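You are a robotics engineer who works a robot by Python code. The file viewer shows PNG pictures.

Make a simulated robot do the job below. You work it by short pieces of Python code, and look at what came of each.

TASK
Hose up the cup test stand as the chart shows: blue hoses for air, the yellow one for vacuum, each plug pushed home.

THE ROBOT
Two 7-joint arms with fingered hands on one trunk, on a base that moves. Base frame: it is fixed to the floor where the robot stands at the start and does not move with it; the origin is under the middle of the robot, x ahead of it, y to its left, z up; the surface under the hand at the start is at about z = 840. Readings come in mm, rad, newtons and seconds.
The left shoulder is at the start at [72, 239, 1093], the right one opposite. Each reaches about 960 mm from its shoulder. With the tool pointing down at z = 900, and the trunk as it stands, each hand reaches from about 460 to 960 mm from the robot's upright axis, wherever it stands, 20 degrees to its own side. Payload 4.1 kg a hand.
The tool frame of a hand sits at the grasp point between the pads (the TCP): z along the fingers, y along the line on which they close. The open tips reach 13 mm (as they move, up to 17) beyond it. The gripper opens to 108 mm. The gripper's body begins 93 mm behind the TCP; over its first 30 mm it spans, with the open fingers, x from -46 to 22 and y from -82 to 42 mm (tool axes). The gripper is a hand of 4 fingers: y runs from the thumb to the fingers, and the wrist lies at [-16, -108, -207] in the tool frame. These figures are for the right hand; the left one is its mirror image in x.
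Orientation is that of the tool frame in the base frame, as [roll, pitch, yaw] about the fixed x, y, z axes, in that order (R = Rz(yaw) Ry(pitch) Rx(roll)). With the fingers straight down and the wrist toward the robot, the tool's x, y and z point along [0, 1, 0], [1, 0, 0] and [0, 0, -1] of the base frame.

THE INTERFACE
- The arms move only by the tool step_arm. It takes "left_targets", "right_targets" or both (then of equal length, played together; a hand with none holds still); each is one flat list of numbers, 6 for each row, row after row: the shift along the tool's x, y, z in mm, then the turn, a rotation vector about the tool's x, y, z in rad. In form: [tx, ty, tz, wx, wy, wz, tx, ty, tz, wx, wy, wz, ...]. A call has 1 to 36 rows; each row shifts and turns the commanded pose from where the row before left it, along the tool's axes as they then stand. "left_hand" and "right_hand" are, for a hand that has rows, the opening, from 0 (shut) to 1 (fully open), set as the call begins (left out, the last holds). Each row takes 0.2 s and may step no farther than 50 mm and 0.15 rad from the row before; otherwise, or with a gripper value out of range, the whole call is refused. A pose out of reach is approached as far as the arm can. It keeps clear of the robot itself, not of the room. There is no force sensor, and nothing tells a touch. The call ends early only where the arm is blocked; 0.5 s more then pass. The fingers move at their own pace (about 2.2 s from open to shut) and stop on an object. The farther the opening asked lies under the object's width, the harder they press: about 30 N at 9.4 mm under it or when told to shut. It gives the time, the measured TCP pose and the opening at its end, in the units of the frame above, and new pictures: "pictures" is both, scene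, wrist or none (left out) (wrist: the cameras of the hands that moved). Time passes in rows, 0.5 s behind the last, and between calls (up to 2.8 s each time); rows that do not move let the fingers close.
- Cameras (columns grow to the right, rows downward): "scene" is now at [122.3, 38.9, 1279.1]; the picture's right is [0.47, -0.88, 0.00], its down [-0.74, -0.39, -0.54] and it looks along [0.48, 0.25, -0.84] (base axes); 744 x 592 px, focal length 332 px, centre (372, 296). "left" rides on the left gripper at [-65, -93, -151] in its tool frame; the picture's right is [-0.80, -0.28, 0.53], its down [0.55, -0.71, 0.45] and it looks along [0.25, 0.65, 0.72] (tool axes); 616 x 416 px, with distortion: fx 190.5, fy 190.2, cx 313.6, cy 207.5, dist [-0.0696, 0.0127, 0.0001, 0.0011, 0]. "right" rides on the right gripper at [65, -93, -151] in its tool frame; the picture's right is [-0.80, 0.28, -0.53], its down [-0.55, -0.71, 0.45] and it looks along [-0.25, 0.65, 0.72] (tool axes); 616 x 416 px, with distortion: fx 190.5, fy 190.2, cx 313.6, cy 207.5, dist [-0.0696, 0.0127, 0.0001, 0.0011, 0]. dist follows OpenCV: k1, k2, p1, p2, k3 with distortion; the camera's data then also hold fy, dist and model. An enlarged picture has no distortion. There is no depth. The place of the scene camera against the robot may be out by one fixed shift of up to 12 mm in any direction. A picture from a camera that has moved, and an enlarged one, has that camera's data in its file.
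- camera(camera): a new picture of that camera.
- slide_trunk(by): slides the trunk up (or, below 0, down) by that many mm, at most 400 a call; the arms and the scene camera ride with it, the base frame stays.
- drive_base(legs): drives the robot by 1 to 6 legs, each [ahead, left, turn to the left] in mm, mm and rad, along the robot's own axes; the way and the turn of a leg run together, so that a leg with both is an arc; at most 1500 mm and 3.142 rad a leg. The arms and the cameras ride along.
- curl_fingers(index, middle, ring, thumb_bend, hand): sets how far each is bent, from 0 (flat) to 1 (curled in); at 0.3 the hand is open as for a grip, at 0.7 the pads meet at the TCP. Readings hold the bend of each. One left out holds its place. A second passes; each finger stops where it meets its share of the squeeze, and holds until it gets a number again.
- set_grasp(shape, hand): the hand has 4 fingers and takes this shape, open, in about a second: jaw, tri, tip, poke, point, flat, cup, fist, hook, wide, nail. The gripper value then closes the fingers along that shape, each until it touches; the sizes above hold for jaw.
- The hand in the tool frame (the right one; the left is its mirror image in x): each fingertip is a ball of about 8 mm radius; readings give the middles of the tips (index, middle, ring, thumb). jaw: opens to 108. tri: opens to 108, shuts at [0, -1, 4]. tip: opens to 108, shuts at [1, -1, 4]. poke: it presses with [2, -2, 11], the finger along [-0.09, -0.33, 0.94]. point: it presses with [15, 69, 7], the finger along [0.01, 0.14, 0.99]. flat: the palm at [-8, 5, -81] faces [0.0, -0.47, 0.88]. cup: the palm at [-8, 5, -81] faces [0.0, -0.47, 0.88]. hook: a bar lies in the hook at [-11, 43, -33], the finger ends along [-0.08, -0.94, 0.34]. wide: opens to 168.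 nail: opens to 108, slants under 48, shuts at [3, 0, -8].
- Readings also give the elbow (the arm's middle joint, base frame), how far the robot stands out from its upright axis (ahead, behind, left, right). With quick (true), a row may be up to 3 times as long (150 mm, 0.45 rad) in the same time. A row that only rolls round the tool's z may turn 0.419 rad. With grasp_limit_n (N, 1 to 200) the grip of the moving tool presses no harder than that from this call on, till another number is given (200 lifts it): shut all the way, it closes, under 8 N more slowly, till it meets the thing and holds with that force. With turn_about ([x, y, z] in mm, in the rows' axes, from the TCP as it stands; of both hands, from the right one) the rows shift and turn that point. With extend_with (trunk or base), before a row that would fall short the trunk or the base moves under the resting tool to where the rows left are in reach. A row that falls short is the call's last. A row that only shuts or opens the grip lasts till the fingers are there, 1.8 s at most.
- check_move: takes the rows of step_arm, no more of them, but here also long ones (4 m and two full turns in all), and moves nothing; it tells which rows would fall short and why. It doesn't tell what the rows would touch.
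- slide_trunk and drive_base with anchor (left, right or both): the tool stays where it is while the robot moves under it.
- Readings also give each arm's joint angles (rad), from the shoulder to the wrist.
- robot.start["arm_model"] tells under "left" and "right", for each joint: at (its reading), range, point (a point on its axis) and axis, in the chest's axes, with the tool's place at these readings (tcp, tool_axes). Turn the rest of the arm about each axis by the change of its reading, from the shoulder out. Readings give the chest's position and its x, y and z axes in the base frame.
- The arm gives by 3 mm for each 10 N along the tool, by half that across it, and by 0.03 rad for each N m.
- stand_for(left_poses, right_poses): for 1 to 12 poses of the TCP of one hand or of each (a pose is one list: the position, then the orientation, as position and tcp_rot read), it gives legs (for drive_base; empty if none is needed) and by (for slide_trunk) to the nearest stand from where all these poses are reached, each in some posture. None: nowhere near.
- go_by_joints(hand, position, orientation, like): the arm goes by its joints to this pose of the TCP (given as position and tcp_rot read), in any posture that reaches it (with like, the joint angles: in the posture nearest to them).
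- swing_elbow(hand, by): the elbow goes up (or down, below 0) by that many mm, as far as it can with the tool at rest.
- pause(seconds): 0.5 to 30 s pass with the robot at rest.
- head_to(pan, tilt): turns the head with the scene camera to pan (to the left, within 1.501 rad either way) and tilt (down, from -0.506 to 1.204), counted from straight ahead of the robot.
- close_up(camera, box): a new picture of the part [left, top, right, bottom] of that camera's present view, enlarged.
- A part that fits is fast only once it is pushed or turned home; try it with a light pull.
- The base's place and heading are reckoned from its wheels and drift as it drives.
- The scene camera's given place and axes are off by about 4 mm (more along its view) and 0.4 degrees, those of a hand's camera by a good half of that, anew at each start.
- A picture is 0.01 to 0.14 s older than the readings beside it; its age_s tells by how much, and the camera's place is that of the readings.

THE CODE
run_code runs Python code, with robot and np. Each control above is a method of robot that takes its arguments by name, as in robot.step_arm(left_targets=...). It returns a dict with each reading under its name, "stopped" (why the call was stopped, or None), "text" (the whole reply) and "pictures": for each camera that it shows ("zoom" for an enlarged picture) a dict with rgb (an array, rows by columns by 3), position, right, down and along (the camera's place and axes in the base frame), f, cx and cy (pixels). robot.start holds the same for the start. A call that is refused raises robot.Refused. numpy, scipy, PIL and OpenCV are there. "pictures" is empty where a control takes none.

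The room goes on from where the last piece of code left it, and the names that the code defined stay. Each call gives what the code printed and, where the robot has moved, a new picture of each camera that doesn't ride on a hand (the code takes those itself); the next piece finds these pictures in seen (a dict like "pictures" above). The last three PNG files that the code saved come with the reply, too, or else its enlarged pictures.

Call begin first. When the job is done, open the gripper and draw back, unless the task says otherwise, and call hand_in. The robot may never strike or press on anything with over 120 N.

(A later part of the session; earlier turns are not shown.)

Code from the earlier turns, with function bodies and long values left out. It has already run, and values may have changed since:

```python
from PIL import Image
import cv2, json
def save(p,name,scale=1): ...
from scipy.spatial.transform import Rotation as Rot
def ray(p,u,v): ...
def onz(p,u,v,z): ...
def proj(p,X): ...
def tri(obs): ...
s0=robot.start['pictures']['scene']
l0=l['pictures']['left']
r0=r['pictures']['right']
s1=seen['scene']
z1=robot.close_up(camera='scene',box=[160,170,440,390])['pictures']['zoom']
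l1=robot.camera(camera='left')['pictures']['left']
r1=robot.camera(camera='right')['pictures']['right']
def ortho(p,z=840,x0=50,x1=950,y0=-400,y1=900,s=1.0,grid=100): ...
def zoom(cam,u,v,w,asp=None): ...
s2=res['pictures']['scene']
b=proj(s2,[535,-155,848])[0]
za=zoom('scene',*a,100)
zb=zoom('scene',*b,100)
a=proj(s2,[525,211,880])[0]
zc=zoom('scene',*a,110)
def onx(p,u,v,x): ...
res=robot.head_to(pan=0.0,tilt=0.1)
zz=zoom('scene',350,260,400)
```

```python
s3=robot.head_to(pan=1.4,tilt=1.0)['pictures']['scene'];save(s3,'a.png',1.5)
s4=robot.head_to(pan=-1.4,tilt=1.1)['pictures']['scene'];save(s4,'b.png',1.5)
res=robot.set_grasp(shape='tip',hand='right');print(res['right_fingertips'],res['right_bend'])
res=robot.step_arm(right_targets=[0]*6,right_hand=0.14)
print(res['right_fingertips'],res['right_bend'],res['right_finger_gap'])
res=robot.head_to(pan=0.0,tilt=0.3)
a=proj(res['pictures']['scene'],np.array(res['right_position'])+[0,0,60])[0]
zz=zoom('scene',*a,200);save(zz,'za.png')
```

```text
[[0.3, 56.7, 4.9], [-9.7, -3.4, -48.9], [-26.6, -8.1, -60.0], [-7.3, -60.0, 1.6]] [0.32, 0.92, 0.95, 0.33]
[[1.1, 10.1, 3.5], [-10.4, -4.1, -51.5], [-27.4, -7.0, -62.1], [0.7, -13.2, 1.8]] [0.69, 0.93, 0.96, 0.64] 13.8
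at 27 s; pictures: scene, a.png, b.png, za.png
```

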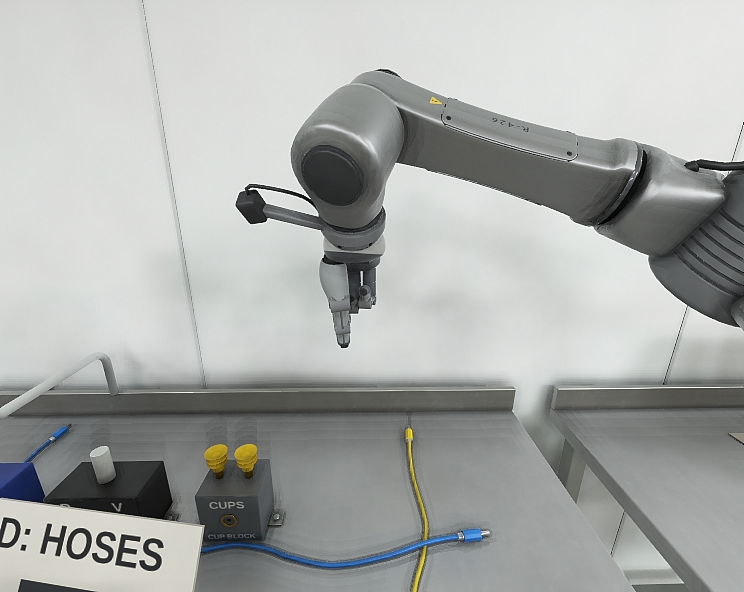

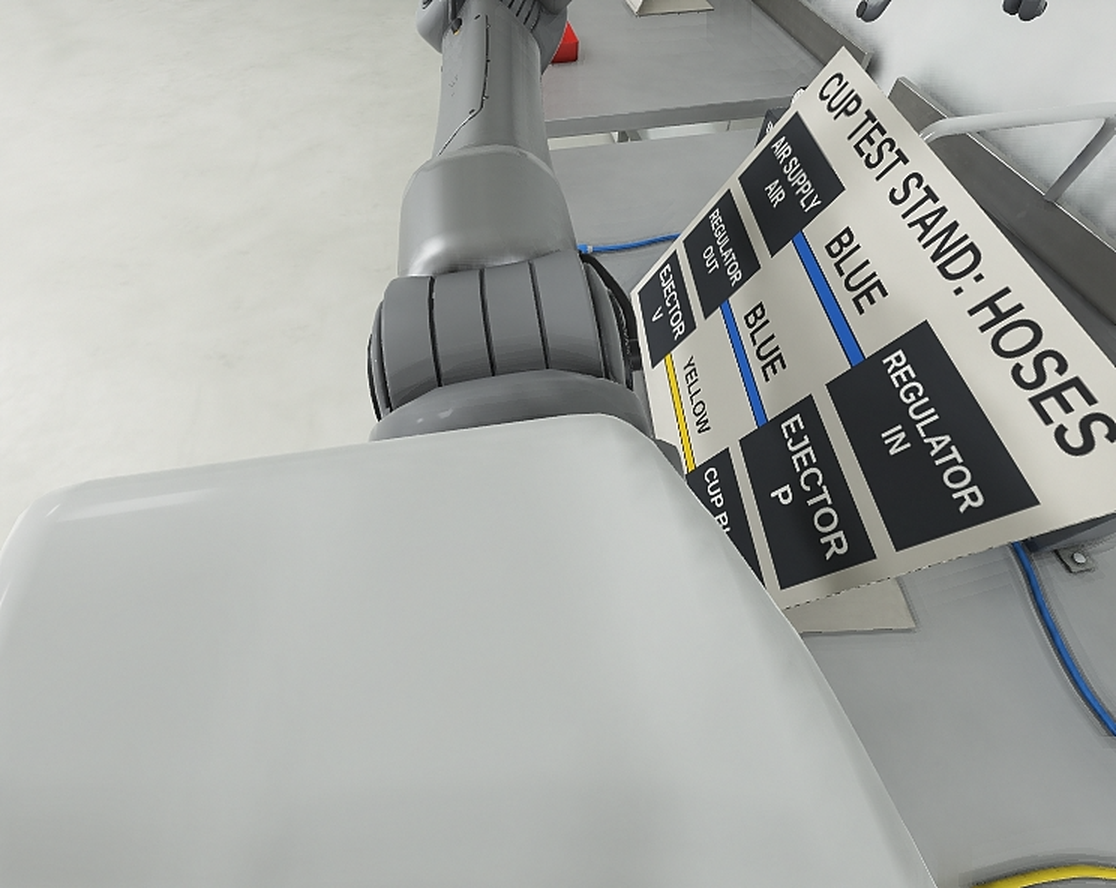

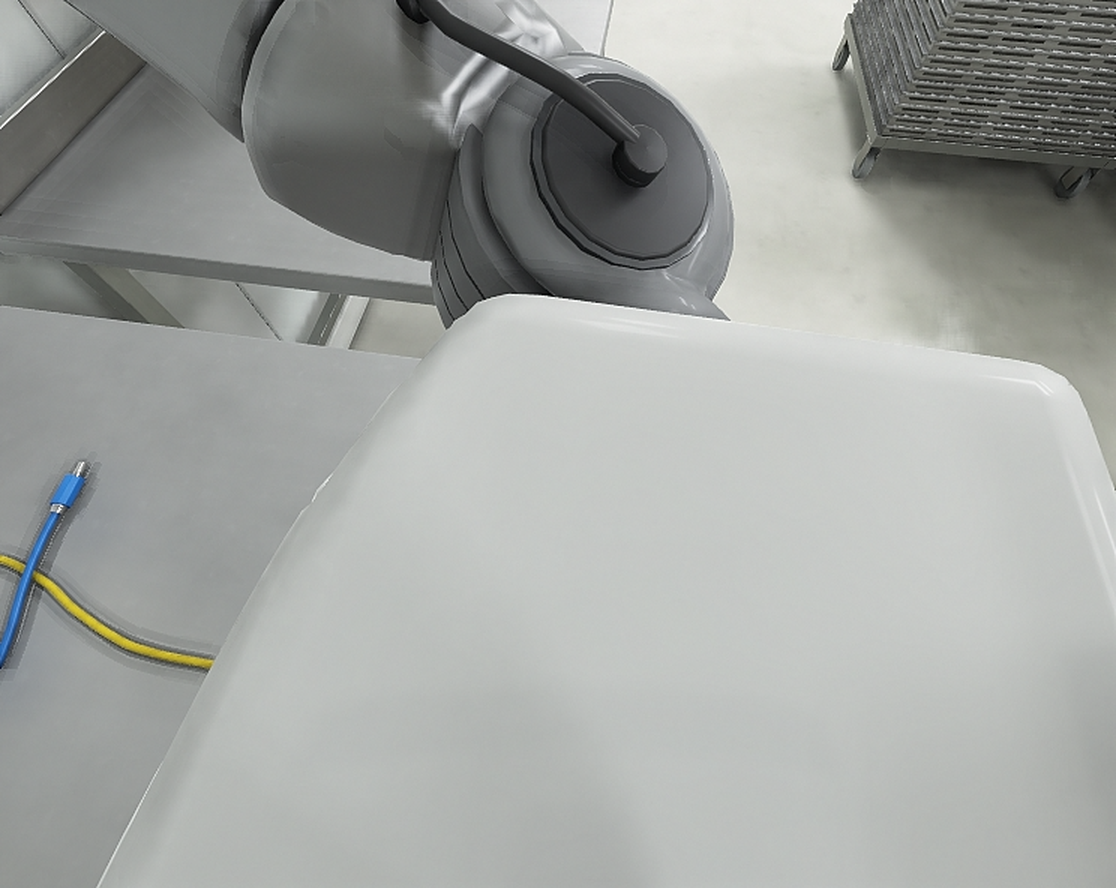

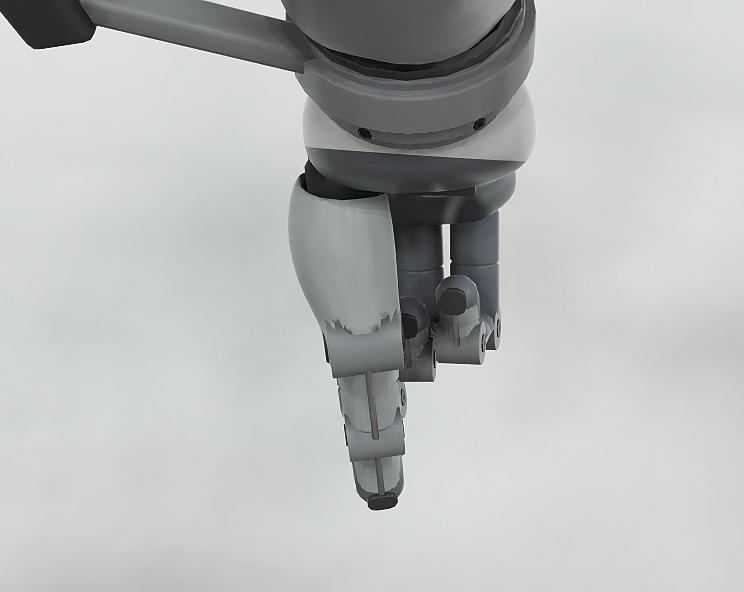

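```python
AM=robot.start['arm_model']
ST={}
def upd(res):
    for k,v in res.items():
        if k not in('pictures','text'): ST[k]=v
    if res.get('stopped'): print('STOPPED:',res['stopped'])
    return res
upd(res)
def Rof(rpy): return Rot.from_euler('xyz',rpy).as_matrix()
def rpyof(R): return Rot.from_matrix(R).as_euler('xyz')
def pose(h): return np.array(ST[h+'_position'],float),Rof(ST[h+'_tcp_rot'])
def chest(): return np.array(ST['chest position'],float),np.array(ST['chest axes'],float).T
def fk(h,q,ch=None):
    m=AM[h];cp,cR=ch if ch is not None else chest()
    R=np.eye(3);t=np.zeros(3);pts=[];axs=[]
    for i in range(7):
        a=np.array(m['axis'][i]);a=a/np.linalg.norm(a);p=np.array(m['point'][i])
        pts.append(R@p+t);axs.append(R@a)
        Ri=Rot.from_rotvec(a*(q[i]-m['at'][i])).as_matrix()
        t=R@(p-Ri@p)+t;R=R@Ri
    tcp=R@np.array(m['tcp'])+t;TR=R@np.array(m['tool_axes']).T
    return cR@tcp+cp,cR@TR,np.array(pts)@cR.T+cp,np.array(axs)@cR.T
for h in('left','right'):
    p,R,pts,axs=fk(h,ST[h+'_joint angles']);P,RR=pose(h)
    print(h,p,P,Rot.from_matrix(R.T@RR).as_rotvec());print((pts-p)@R)
def ik(h,P,R,q0,ch=None,it=80,w=0.0):
    q=np.array(q0,float);lim=np.array(AM[h]['range'])
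    for k in range(it):
        p,Rc,pts,axs=fk(h,q,ch)
        e=np.r_[(P-p)/300,Rot.from_matrix(R@Rc.T).as_rotvec()]
        if np.linalg.norm(e)<1e-4:break
        J=np.vstack([np.cross(axs,p-pts).T/300,axs.T])
        dq=J.T@np.linalg.solve(J@J.T+1e-3*np.eye(6),e)
        n=np.abs(dq).max()
        if n>.3:dq*=.3/n
        q=np.clip(q+dq,lim[:,0]+.02,lim[:,1]-.02)
    return q,np.linalg.norm(e)
def Rtool(yaw_deg,tilt_deg=0,roll_deg=0):
    # yaw: heading of tool y in base; tilt about tool y; roll about tool x
    a=np.radians(yaw_deg);y=np.array([np.cos(a),np.sin(a),0]);z=np.array([0,0,-1.]);x=np.cross(y,z)
    R=np.stack([x,y,z],1)
    return R@Rot.from_rotvec([0,np.radians(tilt_deg),0]).as_matrix()@Rot.from_rotvec([np.radians(roll_deg),0,0]).as_matrix()
print(Rtool(0),pose('right')[1])
print(robot.check_move(right_targets=[0,0,100,0,0,0])['text'])
print(ST.keys())
```

```text
left [ 443.848  503.772 1145.587] [ 448.5  504.  1143.3] [ 0.001 -0.001 -0.   ]
[[-337.304 -373.794   51.67 ]
 [-263.701 -371.773   51.513]
 [-148.895 -368.686   50.799]
 [ 118.293 -339.501   26.408]
 [  86.181 -266.278  -49.577]
 [  16.171 -108.166 -206.955]
 [  16.128  -75.106 -162.97 ]]
right [ 559.818   39.019 1169.975] [ 563.5   40.8 1167.3] [ 0.005  0.002 -0.   ]
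[[-203.794 -489.972   75.12 ]
 [-268.47  -469.912   46.376]
 [-298.642 -372.196   -5.957]
 [-338.99  -139.609 -136.788]
 [-248.092  -95.545 -180.825]
 [ -16.16  -108.169 -207.054]
 [ -16.198  -75.11  -163.07 ]]
[[ 0.  1.  0.]
 [ 1.  0.  0.]
 [ 0.  0. -1.]] [[-0.     1.    -0.003]
 [ 1.     0.    -0.   ]
 [ 0.    -0.003 -1.   ]]
every row is in reach
right fingertips at the last pose, as now bent (base frame): [[579.0, 42.0, 1063.0], [560.0, 31.0, 1119.0], [557.0, 14.0, 1128.0], [548.0, 41.0, 1065.0]]
dict_keys(['stopped', 't', 'left_position', 'left_tcp_rot', 'left_finger_gap', 'left_shape', 'left_bend', 'left_fingertips', 'left_joint angles', 'left_elbow', 'right_position', 'right_tcp_rot', 'right_finger_gap', 'right_shape', 'right_bend', 'right_fingertips', 'right_joint angles', 'right_elbow', 'trunk travel left (down, up)', 'robot x, y, heading', 'stands out', 'chest position', 'chest axes', 'head pan, tilt'])
at 27 s; pictures: scene
```

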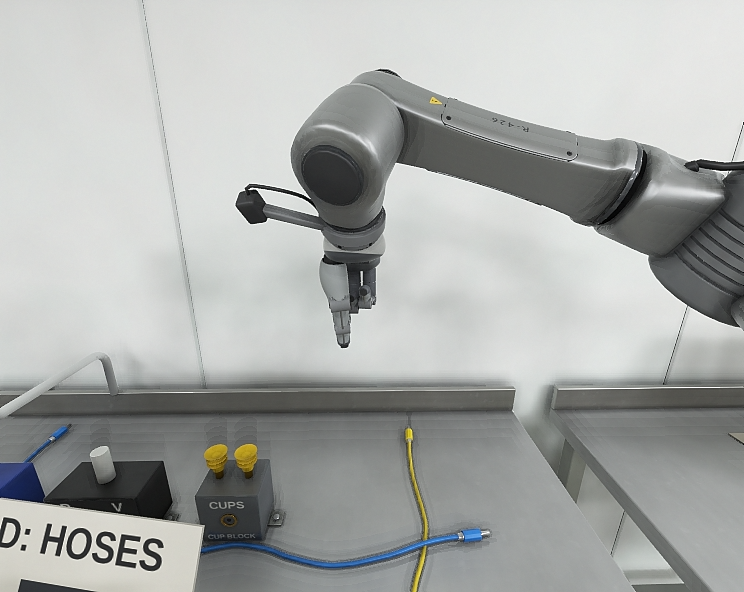

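```python
upd(robot.set_grasp(shape='tri',hand='right'))
upd(robot.slide_trunk(by=150))
res=upd(robot.drive_base(legs=[[-550,0,0]]))
print(ST['robot x, y, heading'],ST['stands out'])
s5=upd(robot.head_to(pan=0.35,tilt=0.8))['pictures']['scene'];save(s5,'a.png',1.6)
```

```text
[-555.9, 3.3, -0.024] [646.0, 289.0, 694.0, 368.0]
at 35 s; pictures: scene, a.png
```

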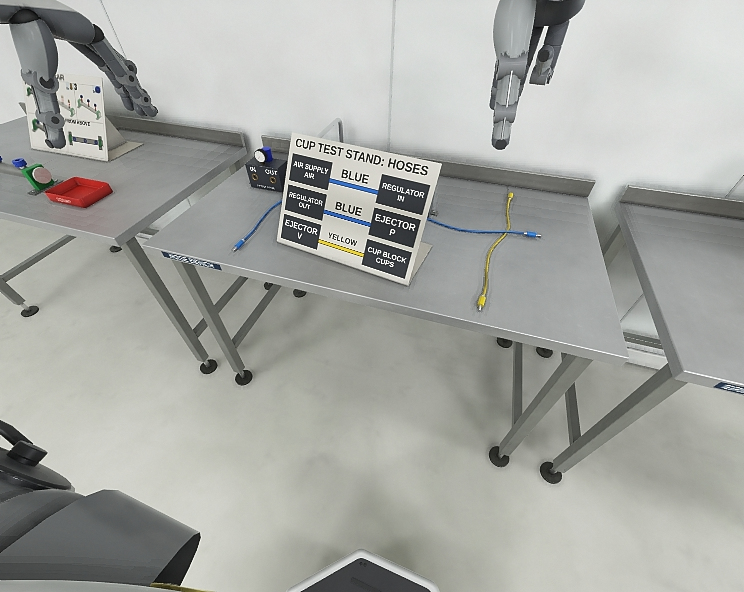

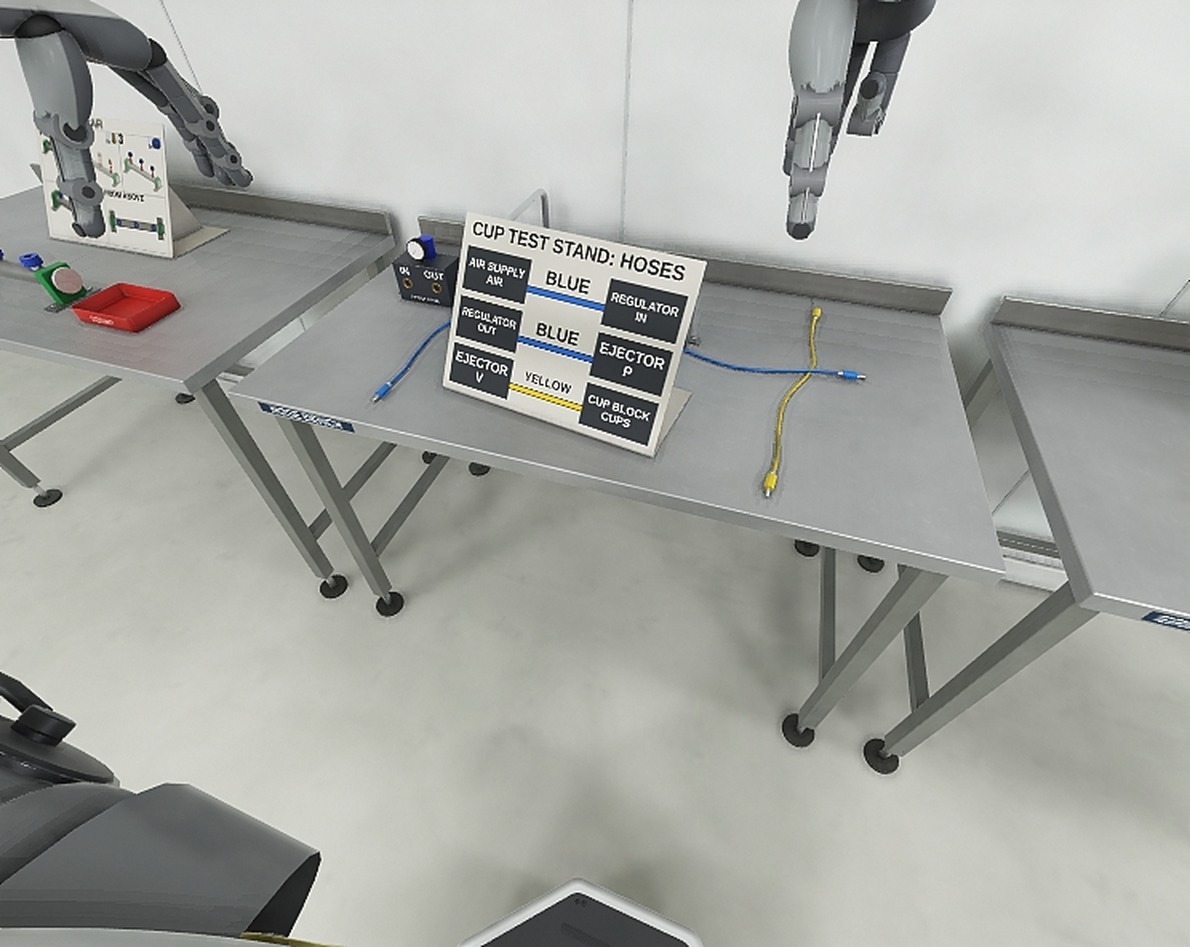

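```python
for n,(u,v,z) in dict(legL=(243,377,10),legL2=(208,366,10),legR=(498,456,10),legR2=(550,472,10),cornL=(143,246,840),cornR=(627,357,840),nbrL=(115,240,840),nose=(361,549,300),nose2=(361,549,150),noseL=(289,591,300),noseR=(440,591,300),yplug=(481,303,847),bplug=(238,246,847),b1=(531,235,847)).items():
    print(n,onz(s5,u,v,z))
for n,(u,v) in dict(IN=(254,178),OUT=(273,180)).items(): print(n,onz(s5,u,v,881))
print(ST['chest position'],ST['chest axes'],s5['position'])
```

```text
legL [171.782 896.148  10.   ]
legL2 [ 168.309 1096.881   10.   ]
legR [ 197.11  -303.202   10.   ]
legR2 [ 201.762 -503.241   10.   ]
cornL [109.57 928.92 840.  ]
cornR [ 139.758 -355.888  840.   ]
nbrL [ 105.484 1031.621  840.   ]
nose [-300.654  104.954  300.   ]
nose2 [-285.369  114.265  150.   ]
noseL [-442.127  250.753  300.   ]
noseR [-316.23  -117.823  300.   ]
yplug [192.185 -40.824 847.   ]
bplug [193.445 656.021 847.   ]
b1 [ 528.67 -154.47  847.  ]
IN [516.321 799.393 881.   ]
OUT [525.224 727.192 881.   ]
[-551.8, 6.3, 1242.2] [[0.9998, -0.0217, -0.0033], [0.0217, 0.9998, -0.002], [0.0033, 0.0019, 1.0]] [-417.3   33.9 1444.7]
at 35 s; pictures: none, as the robot has not moved
```

```python
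def goto_base(x,y,th=0.0):
    bx,by,bt=ST['robot x, y, heading'];d=np.array([x-bx,y-by]);c,s=np.cos(bt),np.sin(bt)
    a=c*d[0]+s*d[1];l=-s*d[0]+c*d[1]
    legs=[]
    if abs(th-bt)>0.008:
        legs.append([0,0,float(th-bt)]);c,s=np.cos(th),np.sin(th);a=c*d[0]+s*d[1];l=-s*d[0]+c*d[1]
    legs.append([float(a),float(l),0])
    res=upd(robot.drive_base(legs=legs));print('base',ST['robot x, y, heading']);return res
upd(robot.slide_trunk(by=150))
goto_base(-350,500)
goto_base(-20,500)
s6=upd(robot.head_to(pan=0.3,tilt=0.95))['pictures']['scene']
a=proj(s6,[525,770,900])[0];z6=zoom('scene',*a,124);save(z6,'a.png',1.5)
a=proj(s6,[525,590,900])[0];z7=zoom('scene',*a,124);save(z7,'b.png',1.5)
a=proj(s6,[525,405,900])[0];z8=zoom('scene',*a,124);save(z8,'c.png',1.5)
```

```text
base [-357.7, 492.4, 0.017]
base [-17.0, 495.5, -0.006]
at 46 s; pictures: scene, a.png, b.png, c.png
```

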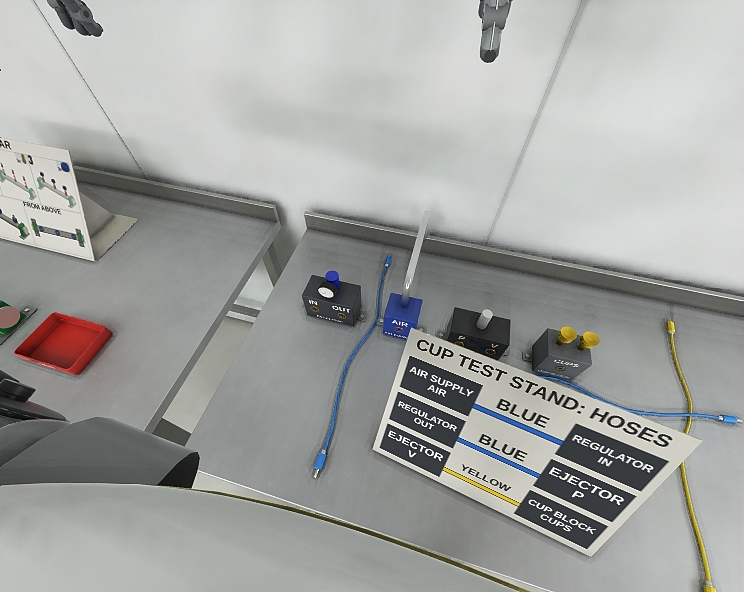

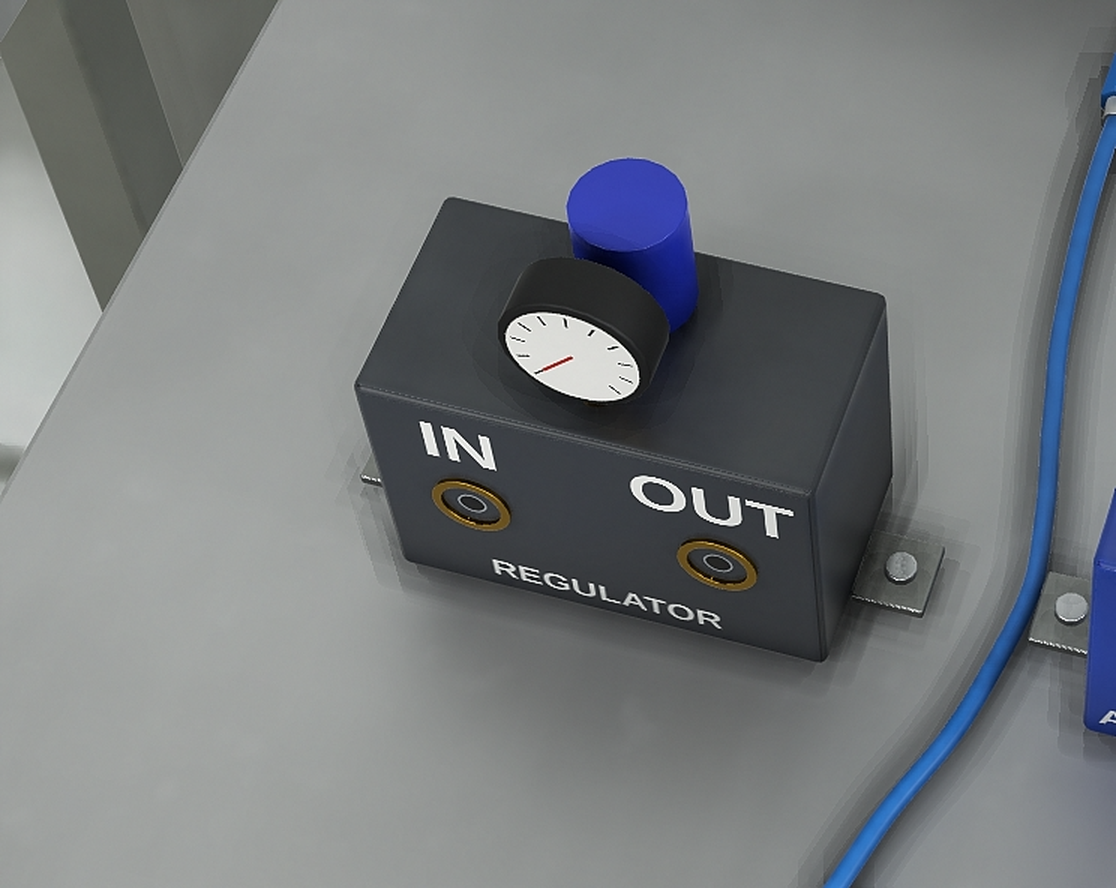

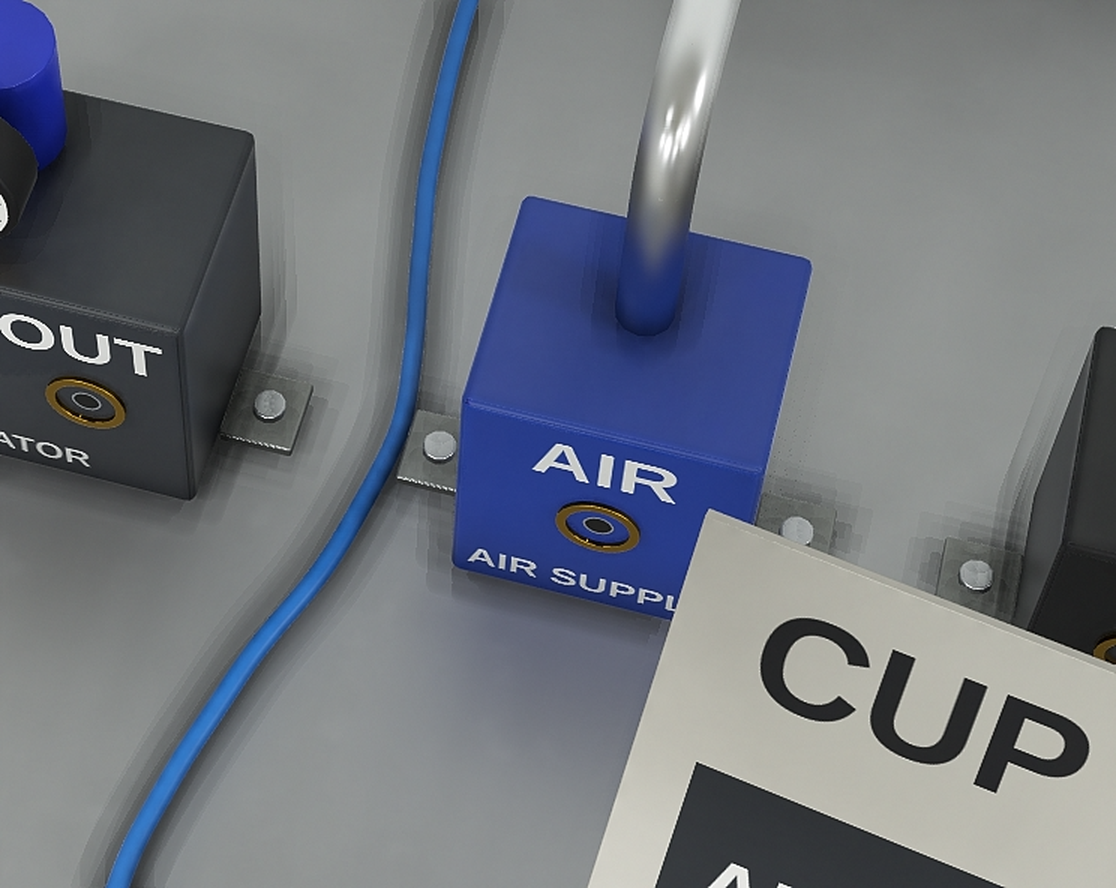

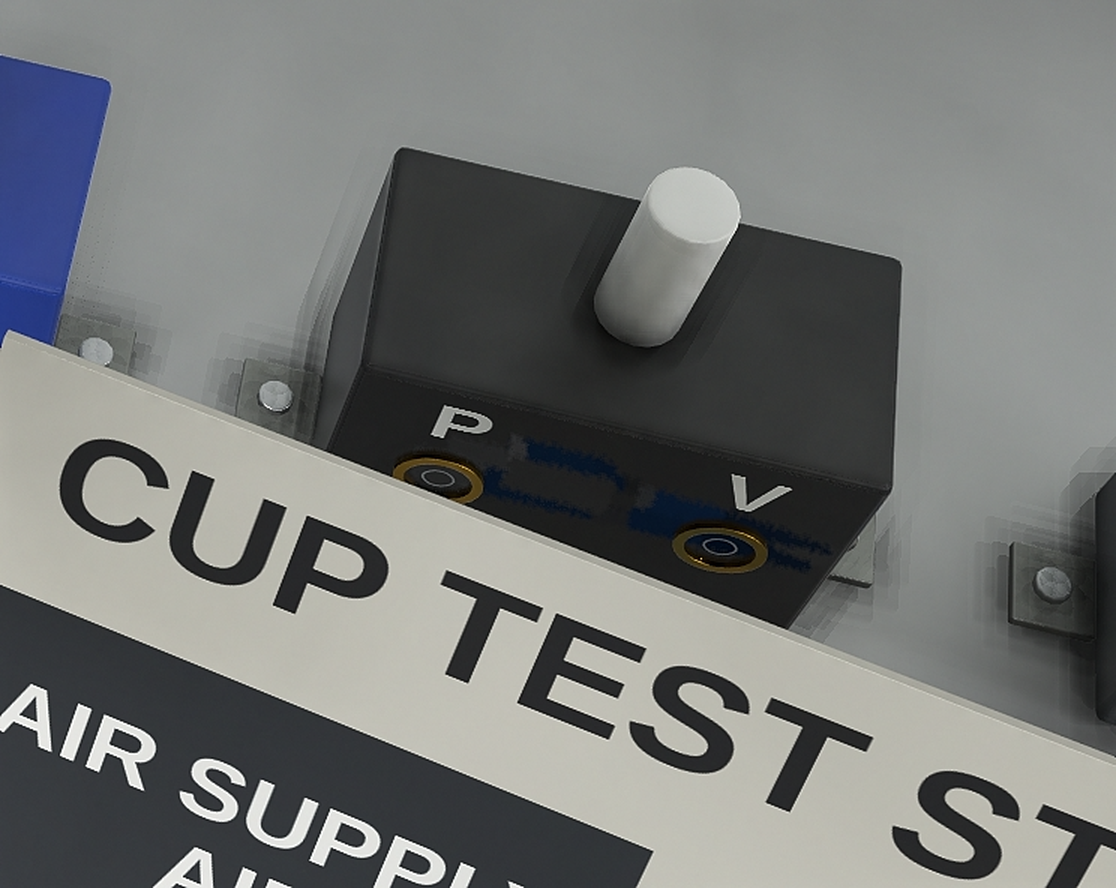

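```python
def P15(p,u,v,z): return onz(p,u/1.5,v/1.5,z)
print('IN',P15(z6,472,504,881),'OUT',P15(z6,717,564,881))
print('reg bl',P15(z6,405,560,840),'br',P15(z6,825,661,840),'tl',P15(z6,355,386,927),'tr',P15(z6,810,494,927),'back',P15(z6,885,294,927))
print('AIR',P15(z7,598,526,881),'bl',P15(z7,453,566,840),'tl',P15(z7,463,402,927),'tr',P15(z7,764,473,927))
print('P',P15(z8,437,478,881),'V',P15(z8,720,547,881),'tl',P15(z8,363,368,927),'tr',P15(z8,892,490,927))
print('chart TL',P15(z7,708,510,1101),'TR',onz(s6,702,440,1101),'BL',onz(s6,373,449,840),'BR',onz(s6,591,557,840))
print('gauge',onx(z6,571/1.5,357/1.5,530))
a=proj(s6,[760,680,847])[0];z9=zoom('scene',*a,100);save(z9,'a.png',1)
Image.fromarray(ortho(s6,y0=0,y1=1100)).save('o1.png')
print(ST['left_position'],ST['right_position'])
```

```text
IN [510.458 792.453 881.   ] OUT [511.664 720.122 881.   ]
reg bl [509.803 819.448 840.   ] br [513.065 691.024 840.   ] tl [510.527 819.427 927.   ] tr [513.004 691.179 927.   ] back [581.241 692.563 927.   ]
AIR [514.548 575.063 881.   ] bl [513.606 614.066 840.   ] tl [513.78  613.934 927.   ] tr [515.444 535.056 927.   ]
P [517.307 430.616 881.   ] V [518.594 358.062 881.   ] tl [516.133 458.787 927.   ] tr [519.641 330.201 927.   ]
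chart TL [ 398.216  540.165 1101.   ] TR [ 341.065  122.397 1101.   ] BL [248.021 560.567 840.   ] BR [190.544 142.766 840.   ]
gauge [530.    763.714 936.8  ]
[434.4, 1001.2, 1442.6] [546.1, 533.9, 1468.1]
at 46 s; pictures: a.png, o1.png
```

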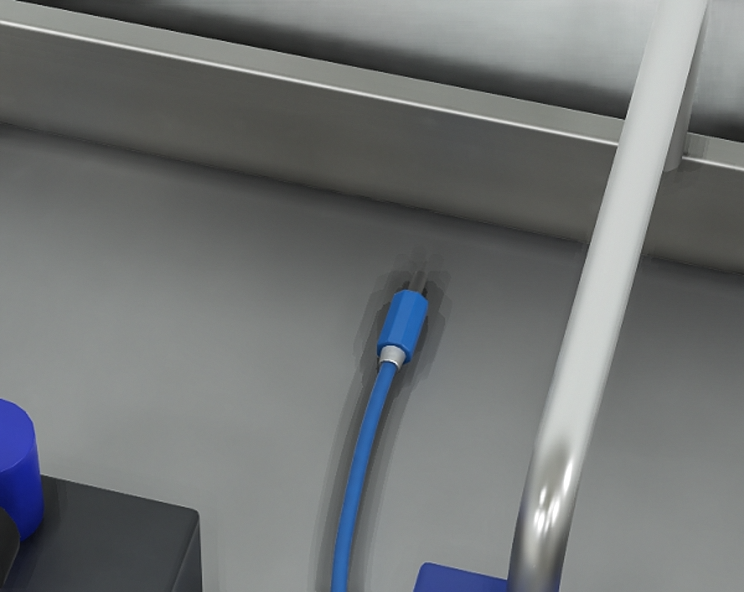

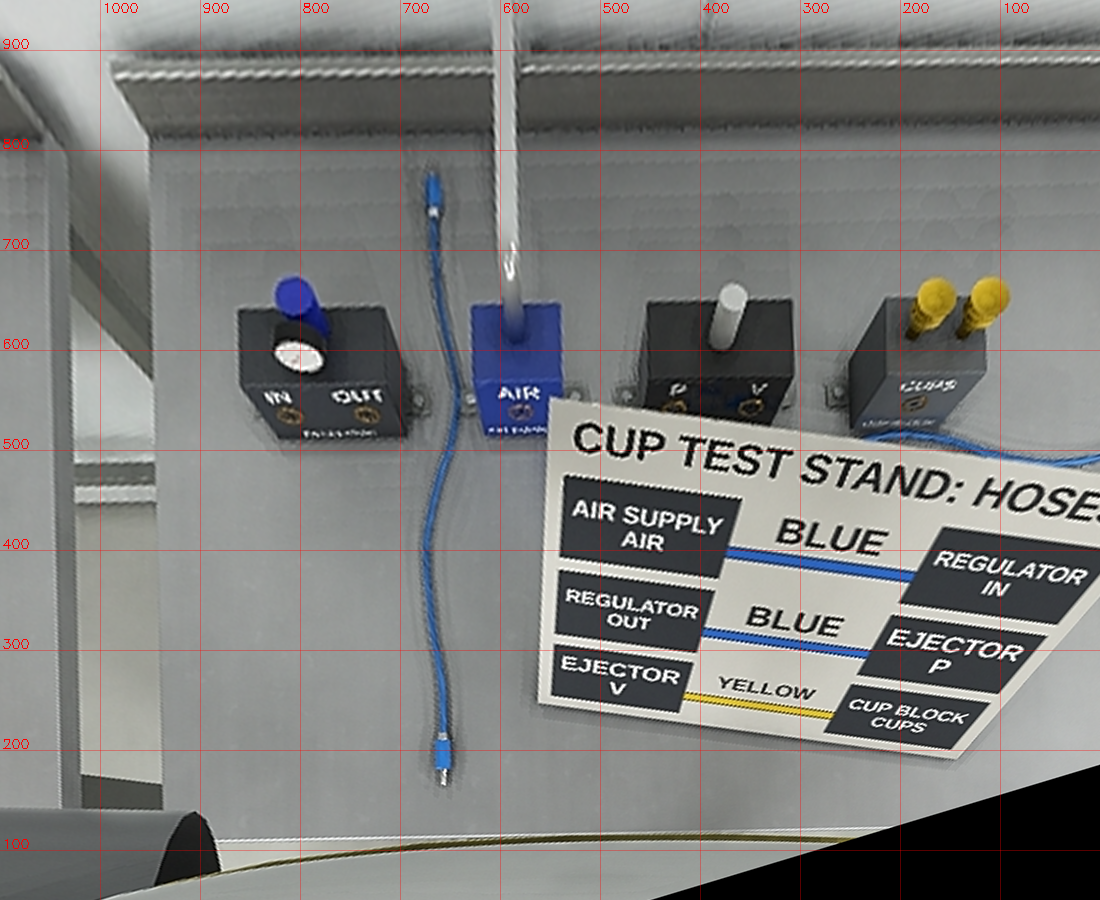

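```python
OFF=np.zeros(3)   # drift of the frame since this survey
CH=np.array([[248,561,840],[190.5,143,840],[341,122,1101],[398,540,1101.]])
def sd_box(X,lo,hi):
    lo=np.array(lo,float);hi=np.array(hi,float);d=np.maximum(lo-X,X-hi)
    return np.linalg.norm(np.maximum(d,0),axis=1)+np.minimum(d.max(1),0)
def sd_cap(X,a,b,r):
    a=np.array(a,float);b=np.array(b,float);t=np.clip((X-a)@(b-a)/((b-a)@(b-a)),0,1)
    return np.linalg.norm(X-a-t[:,None]*(b-a),axis=1)-r
def sd_chart(X):
    e1=CH[0]-CH[1];L1=np.linalg.norm(e1);e1=e1/L1;e2=CH[2]-CH[1];e2=e2-e1*(e1@e2);L2=np.linalg.norm(e2);e2=e2/L2;n=np.cross(e1,e2)
    Y=(X-CH[1])@np.stack([e1,e2,n],1)
    return sd_box(Y,[0,0,-1],[L1,L2+2,6])
def obst(X):
    X=X-OFF
    return dict(chart=sd_chart(X),
      gus=np.minimum(sd_cap(X,[385,196,843],[315,205,1030],3),sd_cap(X,[418,448,843],[350,457,1030],3)),
      reg=np.minimum(sd_box(X,[511,691,800],[581,820,927]),sd_box(X,[516,735,900],[575,777,975])),
      air=sd_box(X,[514,535,800],[584,614,927]),
      pipe=np.minimum(sd_cap(X,[549,575,920],[549,575,1010],8),sd_cap(X,[549,575,1014],[830,580,1014],8)),
      ej=np.minimum(sd_box(X,[517,330,800],[588,459,927]),sd_cap(X,[552,395,920],[552,395,968],10)),
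      cup=np.minimum(sd_box(X,[520,152,800],[591,242,927]),sd_box(X,[540,160,900],[571,235,972])),
      wall=np.minimum(845-X[:,0],sd_box(X,[812,-400,800],[900,950,895])),
      table=sd_box(X,[110,-360,800],[850,940,840]))
def chain(pts,rs,n=3):
    o=[]
    for i in range(len(pts)-1):
        for t in np.linspace(0,1,n,endpoint=False):
            o.append(np.r_[np.array(pts[i])*(1-t)+np.array(pts[i+1])*t,rs[i]*(1-t)+rs[i+1]*t])
    o.append(np.r_[pts[-1],rs[-1]]);return o
HS=np.array(chain([(1,-22,-5),(3,-38,-25),(6,-48,-50),(7,-50,-85)],[9,11,16,18])+chain([(1,22,-5),(3,38,-22),(5,48,-48),(8,28,-92)],[9,10,11,12])
 +chain([(-10,-4,-51),(-10,18,-42),(-10,42,-55),(-10,30,-92)],[9,10,10,11])+chain([(-27,-7,-61),(-27,15,-50),(-27,40,-60),(-28,26,-95)],[9,10,10,11])
 +chain([(-12,10,-105),(-12,-45,-120),(-16,-75,-163),(-16,-108,-207),(-16,-125,-230)],[33,38,45,50,47])+[(65,-93,-151,24),(35,-85,-155,12)])
def hand_sph(h,P,R):
    S=HS.copy()
    if h=='left':S[:,0]*=-1
    return S[:,:3]@R.T+P,S[:,3]
def arm_sph(h,q,ch=None):
    p,R,pts,axs=fk(h,q,ch)
    S=np.array(chain([pts[1],pts[3]],[70,65],5)+chain([pts[3],pts[4],pts[5]],[65,58,55],4)+[np.r_[pts[5]+axs[5]*40,45],np.r_[pts[5]-axs[5]*40,45]])
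    return S[:,:3],S[:,3]
def clear(h,P=None,R=None,q=None,ch=None,n=3):
    out={}
    parts=[('hand',hand_sph(h,P,R))] if P is not None else []
    if q is not None:parts.append(('arm',arm_sph(h,q,ch)))
    for nm,(X,r) in parts:
        for k,d in obst(X).items():
            if k=='table' and nm=='hand':continue
            out[nm+'-'+k]=int((d-r).min())
    return sorted(out.items(),key=lambda kv:kv[1])[:n]
def now(h): 
    P,R=pose(h);return clear(h,P,R,ST[h+'_joint angles'])
def rows_to(P0,R0,P,R,step=25,astep=0.09):
    rv=Rot.from_matrix(R0.T@R).as_rotvec()
    n=max(1,int(np.ceil(max(np.linalg.norm(P-P0)/step,np.linalg.norm(rv)/astep))))
    rows=[];poses=[];Rc=R0
    for i in range(n):
        rows+=list(Rc.T@((P-P0)/n))+list(rv/n)
        Rc=Rc@Rot.from_rotvec(rv/n).as_matrix();poses.append((P0+(P-P0)*(i+1)/n,Rc))
    return [float(x) for x in rows],poses
def plan(h,P,R,P0=None,R0=None,q=None,step=25,astep=.09):
    if P0 is None:P0,R0=pose(h)
    q=np.array(ST[h+'_joint angles'] if q is None else q);worst={};emax=0
    rows,poses=rows_to(P0,R0,np.array(P,float),R,step,astep)
    for Pi,Ri in poses:
        q,e=ik(h,Pi,Ri,q);emax=max(emax,e)
        for k,v in clear(h,Pi,Ri,q,n=4):worst[k]=min(worst.get(k,999),v)
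    return rows,q,emax,sorted(worst.items(),key=lambda kv:kv[1])[:3]
def move(h,P=None,R=None,step=25,astep=.09,grip=None,minc=8,quiet=False,**kw):
    P0,R0=pose(h)
    P=P0 if P is None else np.array(P,float);R=R0 if R is None else R
    rows,q,e,w=plan(h,P,R,step=step,astep=astep)
    if w[0][1]<minc: raise Exception(f'clearance {w}')
    for i in range(0,len(rows),216):
        a={h+'_targets':rows[i:i+216]}
        if grip is not None:a[h+'_hand']=grip
        res=upd(robot.step_arm(**a,**kw))
        if res['stopped']:raise Exception('stopped '+str(res['stopped']))
    P1,R1=pose(h)
    if not quiet:print(h,'at',P1,'err',P1-P,np.degrees(Rot.from_matrix(R1@R.T).as_rotvec()).round(1),'q',np.round(ST[h+'_joint angles'],2),now(h))
    return res
def rel(h,d=(0,0,0),w=(0,0,0),step=5,grip=None,**kw):
    P0,R0=pose(h)
    rows,_=rows_to(P0,R0,P0+np.array(d,float),Rot.from_rotvec(np.radians(w)).as_matrix()@R0,step,0.06)
    a={h+'_targets':rows}
    if grip is not None:a[h+'_hand']=grip
    res=upd(robot.step_arm(**a,**kw));return res
tipf=onz(z9,421,272,847);bf=onz(z9,412,297,850);br=onz(z9,395,352,850);print(tipf,bf,br)
# left hand, pin toward +X: tool y = -Y, leaning back 12 deg
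RL=Rtool(-90,12);print(RL)
RR=Rtool(90,-12);print(RR)
P0,R0=pose('left');q=None
for P,R in [([600,800,1200],RL),([740,668,1050],RL),([748,668,852],RL),([740,668,1000],RL),([470,600,1000],RL),([478,575,885],RL),([497,575,885],RL)]:
    rows,q,e,w=plan('left',P,R,P0,R0,q);P0,R0=np.array(P,float),R;print(P,q.round(2),round(e,4),w)
```

```text
[777.977 664.522 847.   ] [761.324 663.922 850.   ] [731.715 662.825 850.   ]
[[ 0.978  0.     0.208]
 [ 0.    -1.     0.   ]
 [ 0.208  0.    -0.978]]
[[-0.978  0.     0.208]
 [ 0.     1.    -0.   ]
 [-0.208  0.    -0.978]]
[600, 800, 1200] [ 0.7   1.07 -0.32  1.87  1.71 -1.45 -0.87] 0.0 [('arm-wall', 198), ('hand-wall', 218), ('hand-reg', 221)]
[740, 668, 1050] [ 0.92  0.6  -0.61  1.25  1.42 -1.27 -1.1 ] 0.0 [('hand-pipe', 58), ('arm-wall', 65), ('hand-wall', 78)]
[748, 668, 852] [ 1.06  0.24 -0.68  0.26  1.62 -1.05 -1.83] 0.0252 [('hand-pipe', 23), ('hand-wall', 39), ('hand-reg', 54)]
[740, 668, 1000] [ 2.95 -0.38  0.1   0.05  2.84 -1.99 -2.98] 5.3957 [('hand-pipe', 23), ('hand-wall', 51), ('hand-reg', 60)]
[470, 600, 1000] [ 2.95 -0.07  0.25  0.05  2.84 -1.99 -2.98] 5.0948 [('hand-pipe', -6), ('hand-chart', 39), ('hand-air', 68)]
[478, 575, 885] [ 2.95 -0.38  0.18  0.05  2.84 -1.99 -2.98] 4.9737 [('hand-air', 13), ('hand-pipe', 38), ('hand-chart', 41)]
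[497, 575, 885] [ 2.95  0.01  0.27  0.05  2.84 -1.99 -2.98] 5.0326 [('hand-air', 2), ('hand-pipe', 19), ('hand-reg', 58)]
at 46 s; pictures: none, as the robot has not moved
```

```python
upd(robot.slide_trunk(by=-130))
upd(robot.set_grasp(shape='tip',hand='left'))
move('left',[600,800,1200],RL,grip=0.33)
move('left',[735,668,1060],RL)
move('left',[742,665,910],RL)
print(ST['left_fingertips'],ST['left_finger_gap'])
l2=robot.camera(camera='left')['pictures']['left'];save(l2,'l.png',2)
a=proj(l2,[746,663,860])[0];lz=zoom('left',*a,110);save(lz,'a.png',2)
s=robot.camera(camera='scene')['pictures']['scene']
a=proj(s,[746,663,870])[0];sz=zoom('scene',*a,100);save(sz,'b.png',1.5)
```

```text
left at [ 598.7  796.7 1199.1] err [-1.3 -3.3 -0.9] [ 0.  -0.  -0.1] q [ 0.94  1.14 -0.28  1.84  1.87 -1.59 -0.74] [('arm-wall', 202), ('hand-wall', 219), ('hand-reg', 220)]
left at [ 733.5  668.6 1061.2] err [-1.5  0.6  1.2] [ 0.   0.  -0.1] q [ 1.06  0.72 -0.57  1.43  1.52 -1.42 -0.9 ] [('hand-pipe', 67), ('arm-wall', 68), ('hand-wall', 84)]
left at [742.2 665.3 909.9] err [ 0.2  0.3 -0.1] [ 0.  -0.  -0.1] q [ 0.92  0.6  -0.63  1.26  1.43 -1.25 -1.1 ] [('hand-pipe', 35), ('hand-wall', 65), ('arm-wall', 65)]
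[[0.6, 26.6, 3.6], [8.8, -3.7, -50.8], [27.0, -8.6, -60.1], [1.7, -25.6, 2.7]] 37.1
at 59 s; pictures: scene, l.png, a.png, b.png
```

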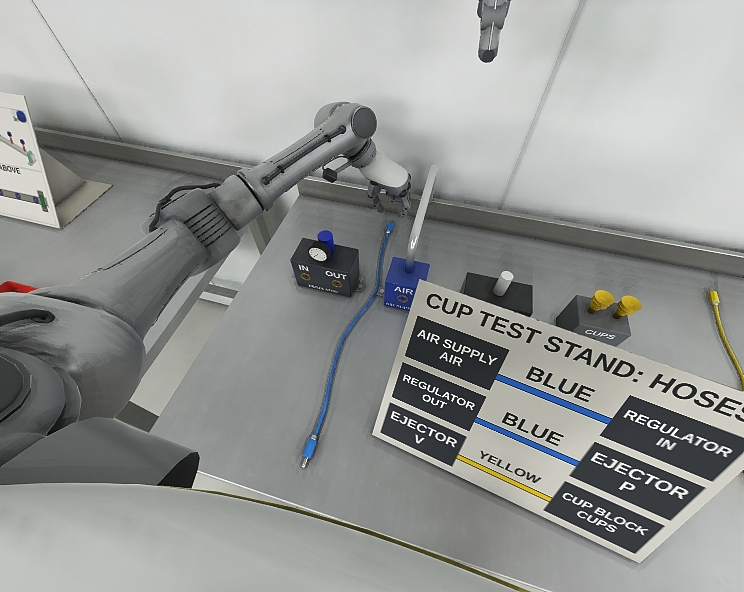

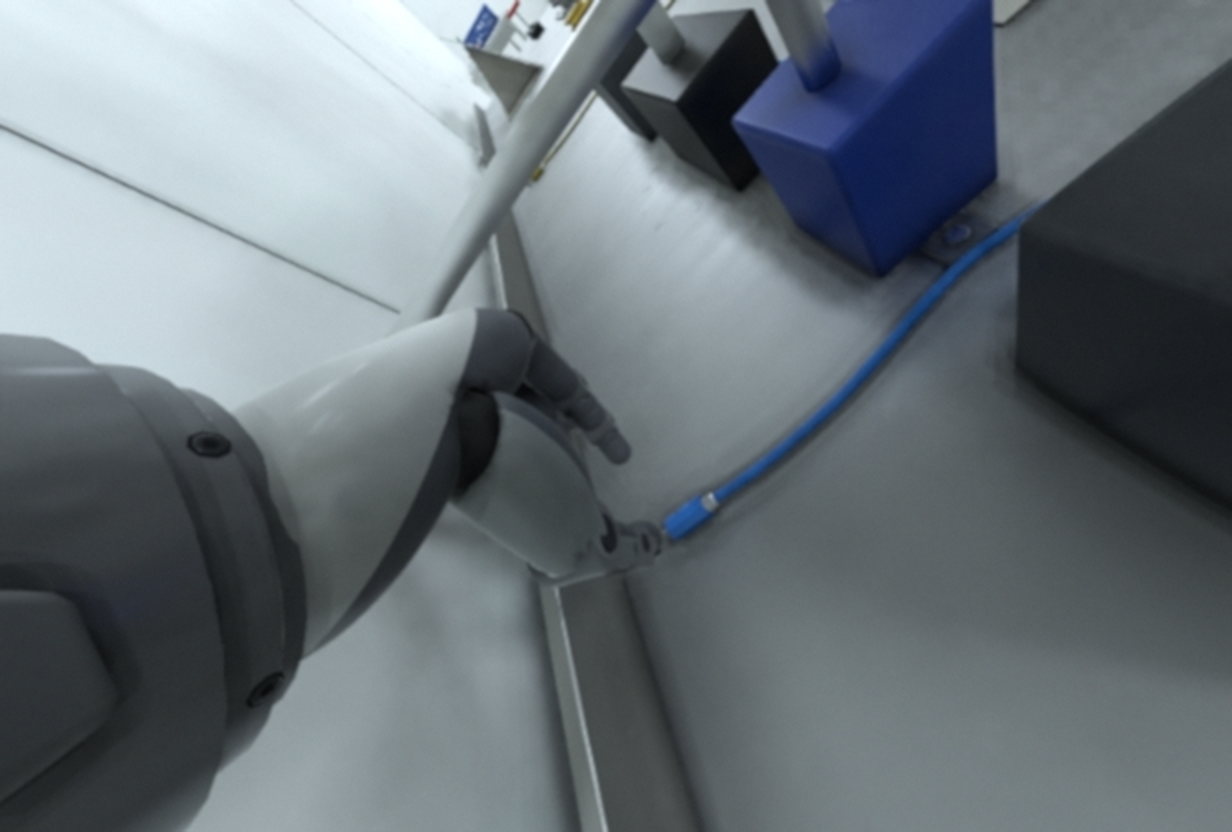

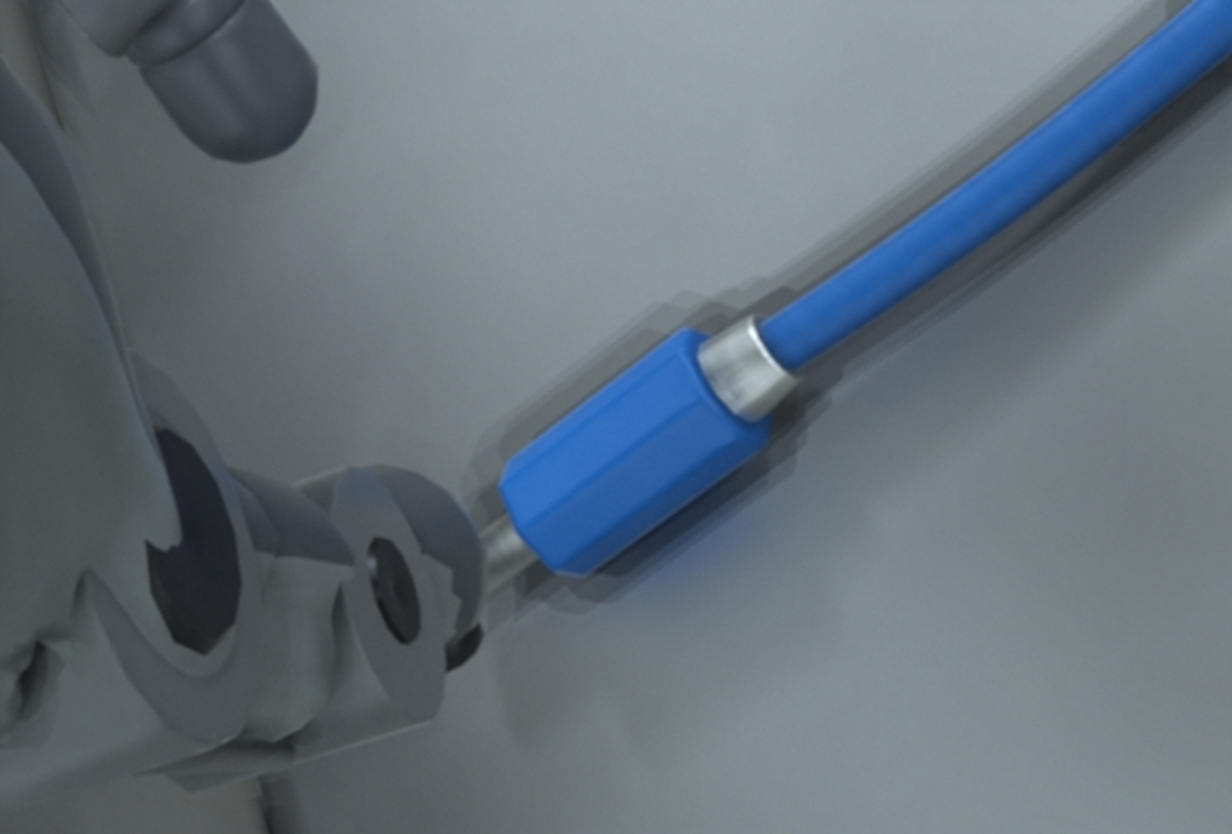

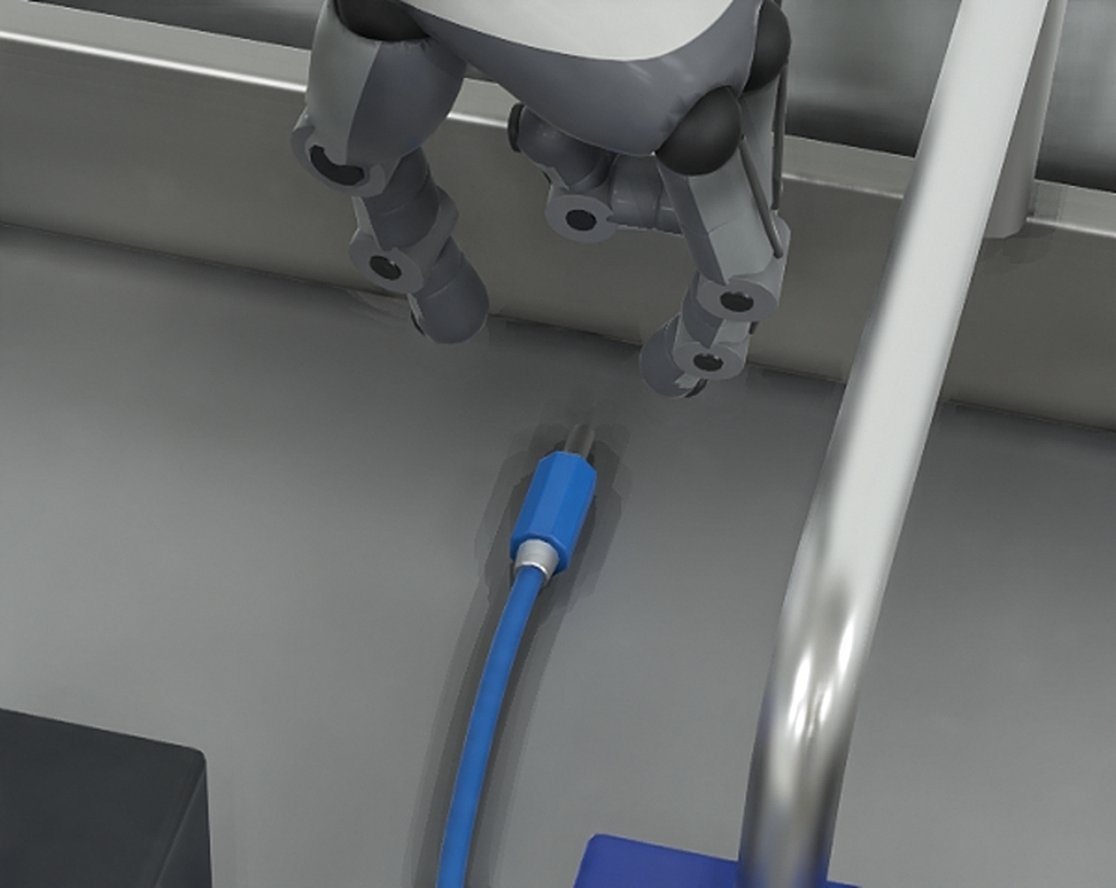

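```python
def tips(h):
    P,R=pose(h);return np.array(ST[h+'_fingertips'])@R.T+P
T=tips('left');print(T)
print('scene tips px',proj(sz,T[[0,3]])*1.5,'left',proj(lz,T[[0,3]])*2)
move('left',[770,700,905],RL,quiet=True)
l3=robot.camera(camera='left')['pictures']['left']
a=proj(l3,[746,663,847])[0];lz2=zoom('left',*a,104);save(lz2,'a.png',2)
move('left',[720,680,900],Rtool(-70,0),quiet=True)
l3=robot.camera(camera='left')['pictures']['left']
move('left',[775,660,890],Rtool(-90,0),quiet=True)
l3=robot.camera(camera='left')['pictures']['left']
a=proj(l3,[746,663,847])[0];lz3=zoom('left',*a,104);save(lz3,'b.png',2)
print(lz['position'],lz2['position'],lz3['position'],now('left'))
```

```text
[[743.514 638.701 906.489]
 [740.22  668.972 961.421]
 [756.086 673.85  974.313]
 [744.448 690.899 907.629]]
scene tips px [[669.588 346.768]
 [441.874 294.439]] left [[257.915 105.703]
 [412.405 599.231]]
Traceback (most recent call last):
  File "code15", line 11, in <module>
    move('left',[775,660,890],Rtool(-90,0),quiet=True)
    ~~~~^^^^^^^^^^^^^^^^^^^^^^^^^^^^^^^^^^^^^^^^^^^^^^
  File "code13", line 73, in move
    if w[0][1]<minc: raise Exception(f'clearance {w}')
                     ^^^^^^^^^^^^^^^^^^^^^^^^^^^^^^^^^
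Exception: clearance [('hand-wall', 4), ('arm-wall', 12), ('hand-pipe', 32)]
at 62 s; pictures: scene, a.png
```

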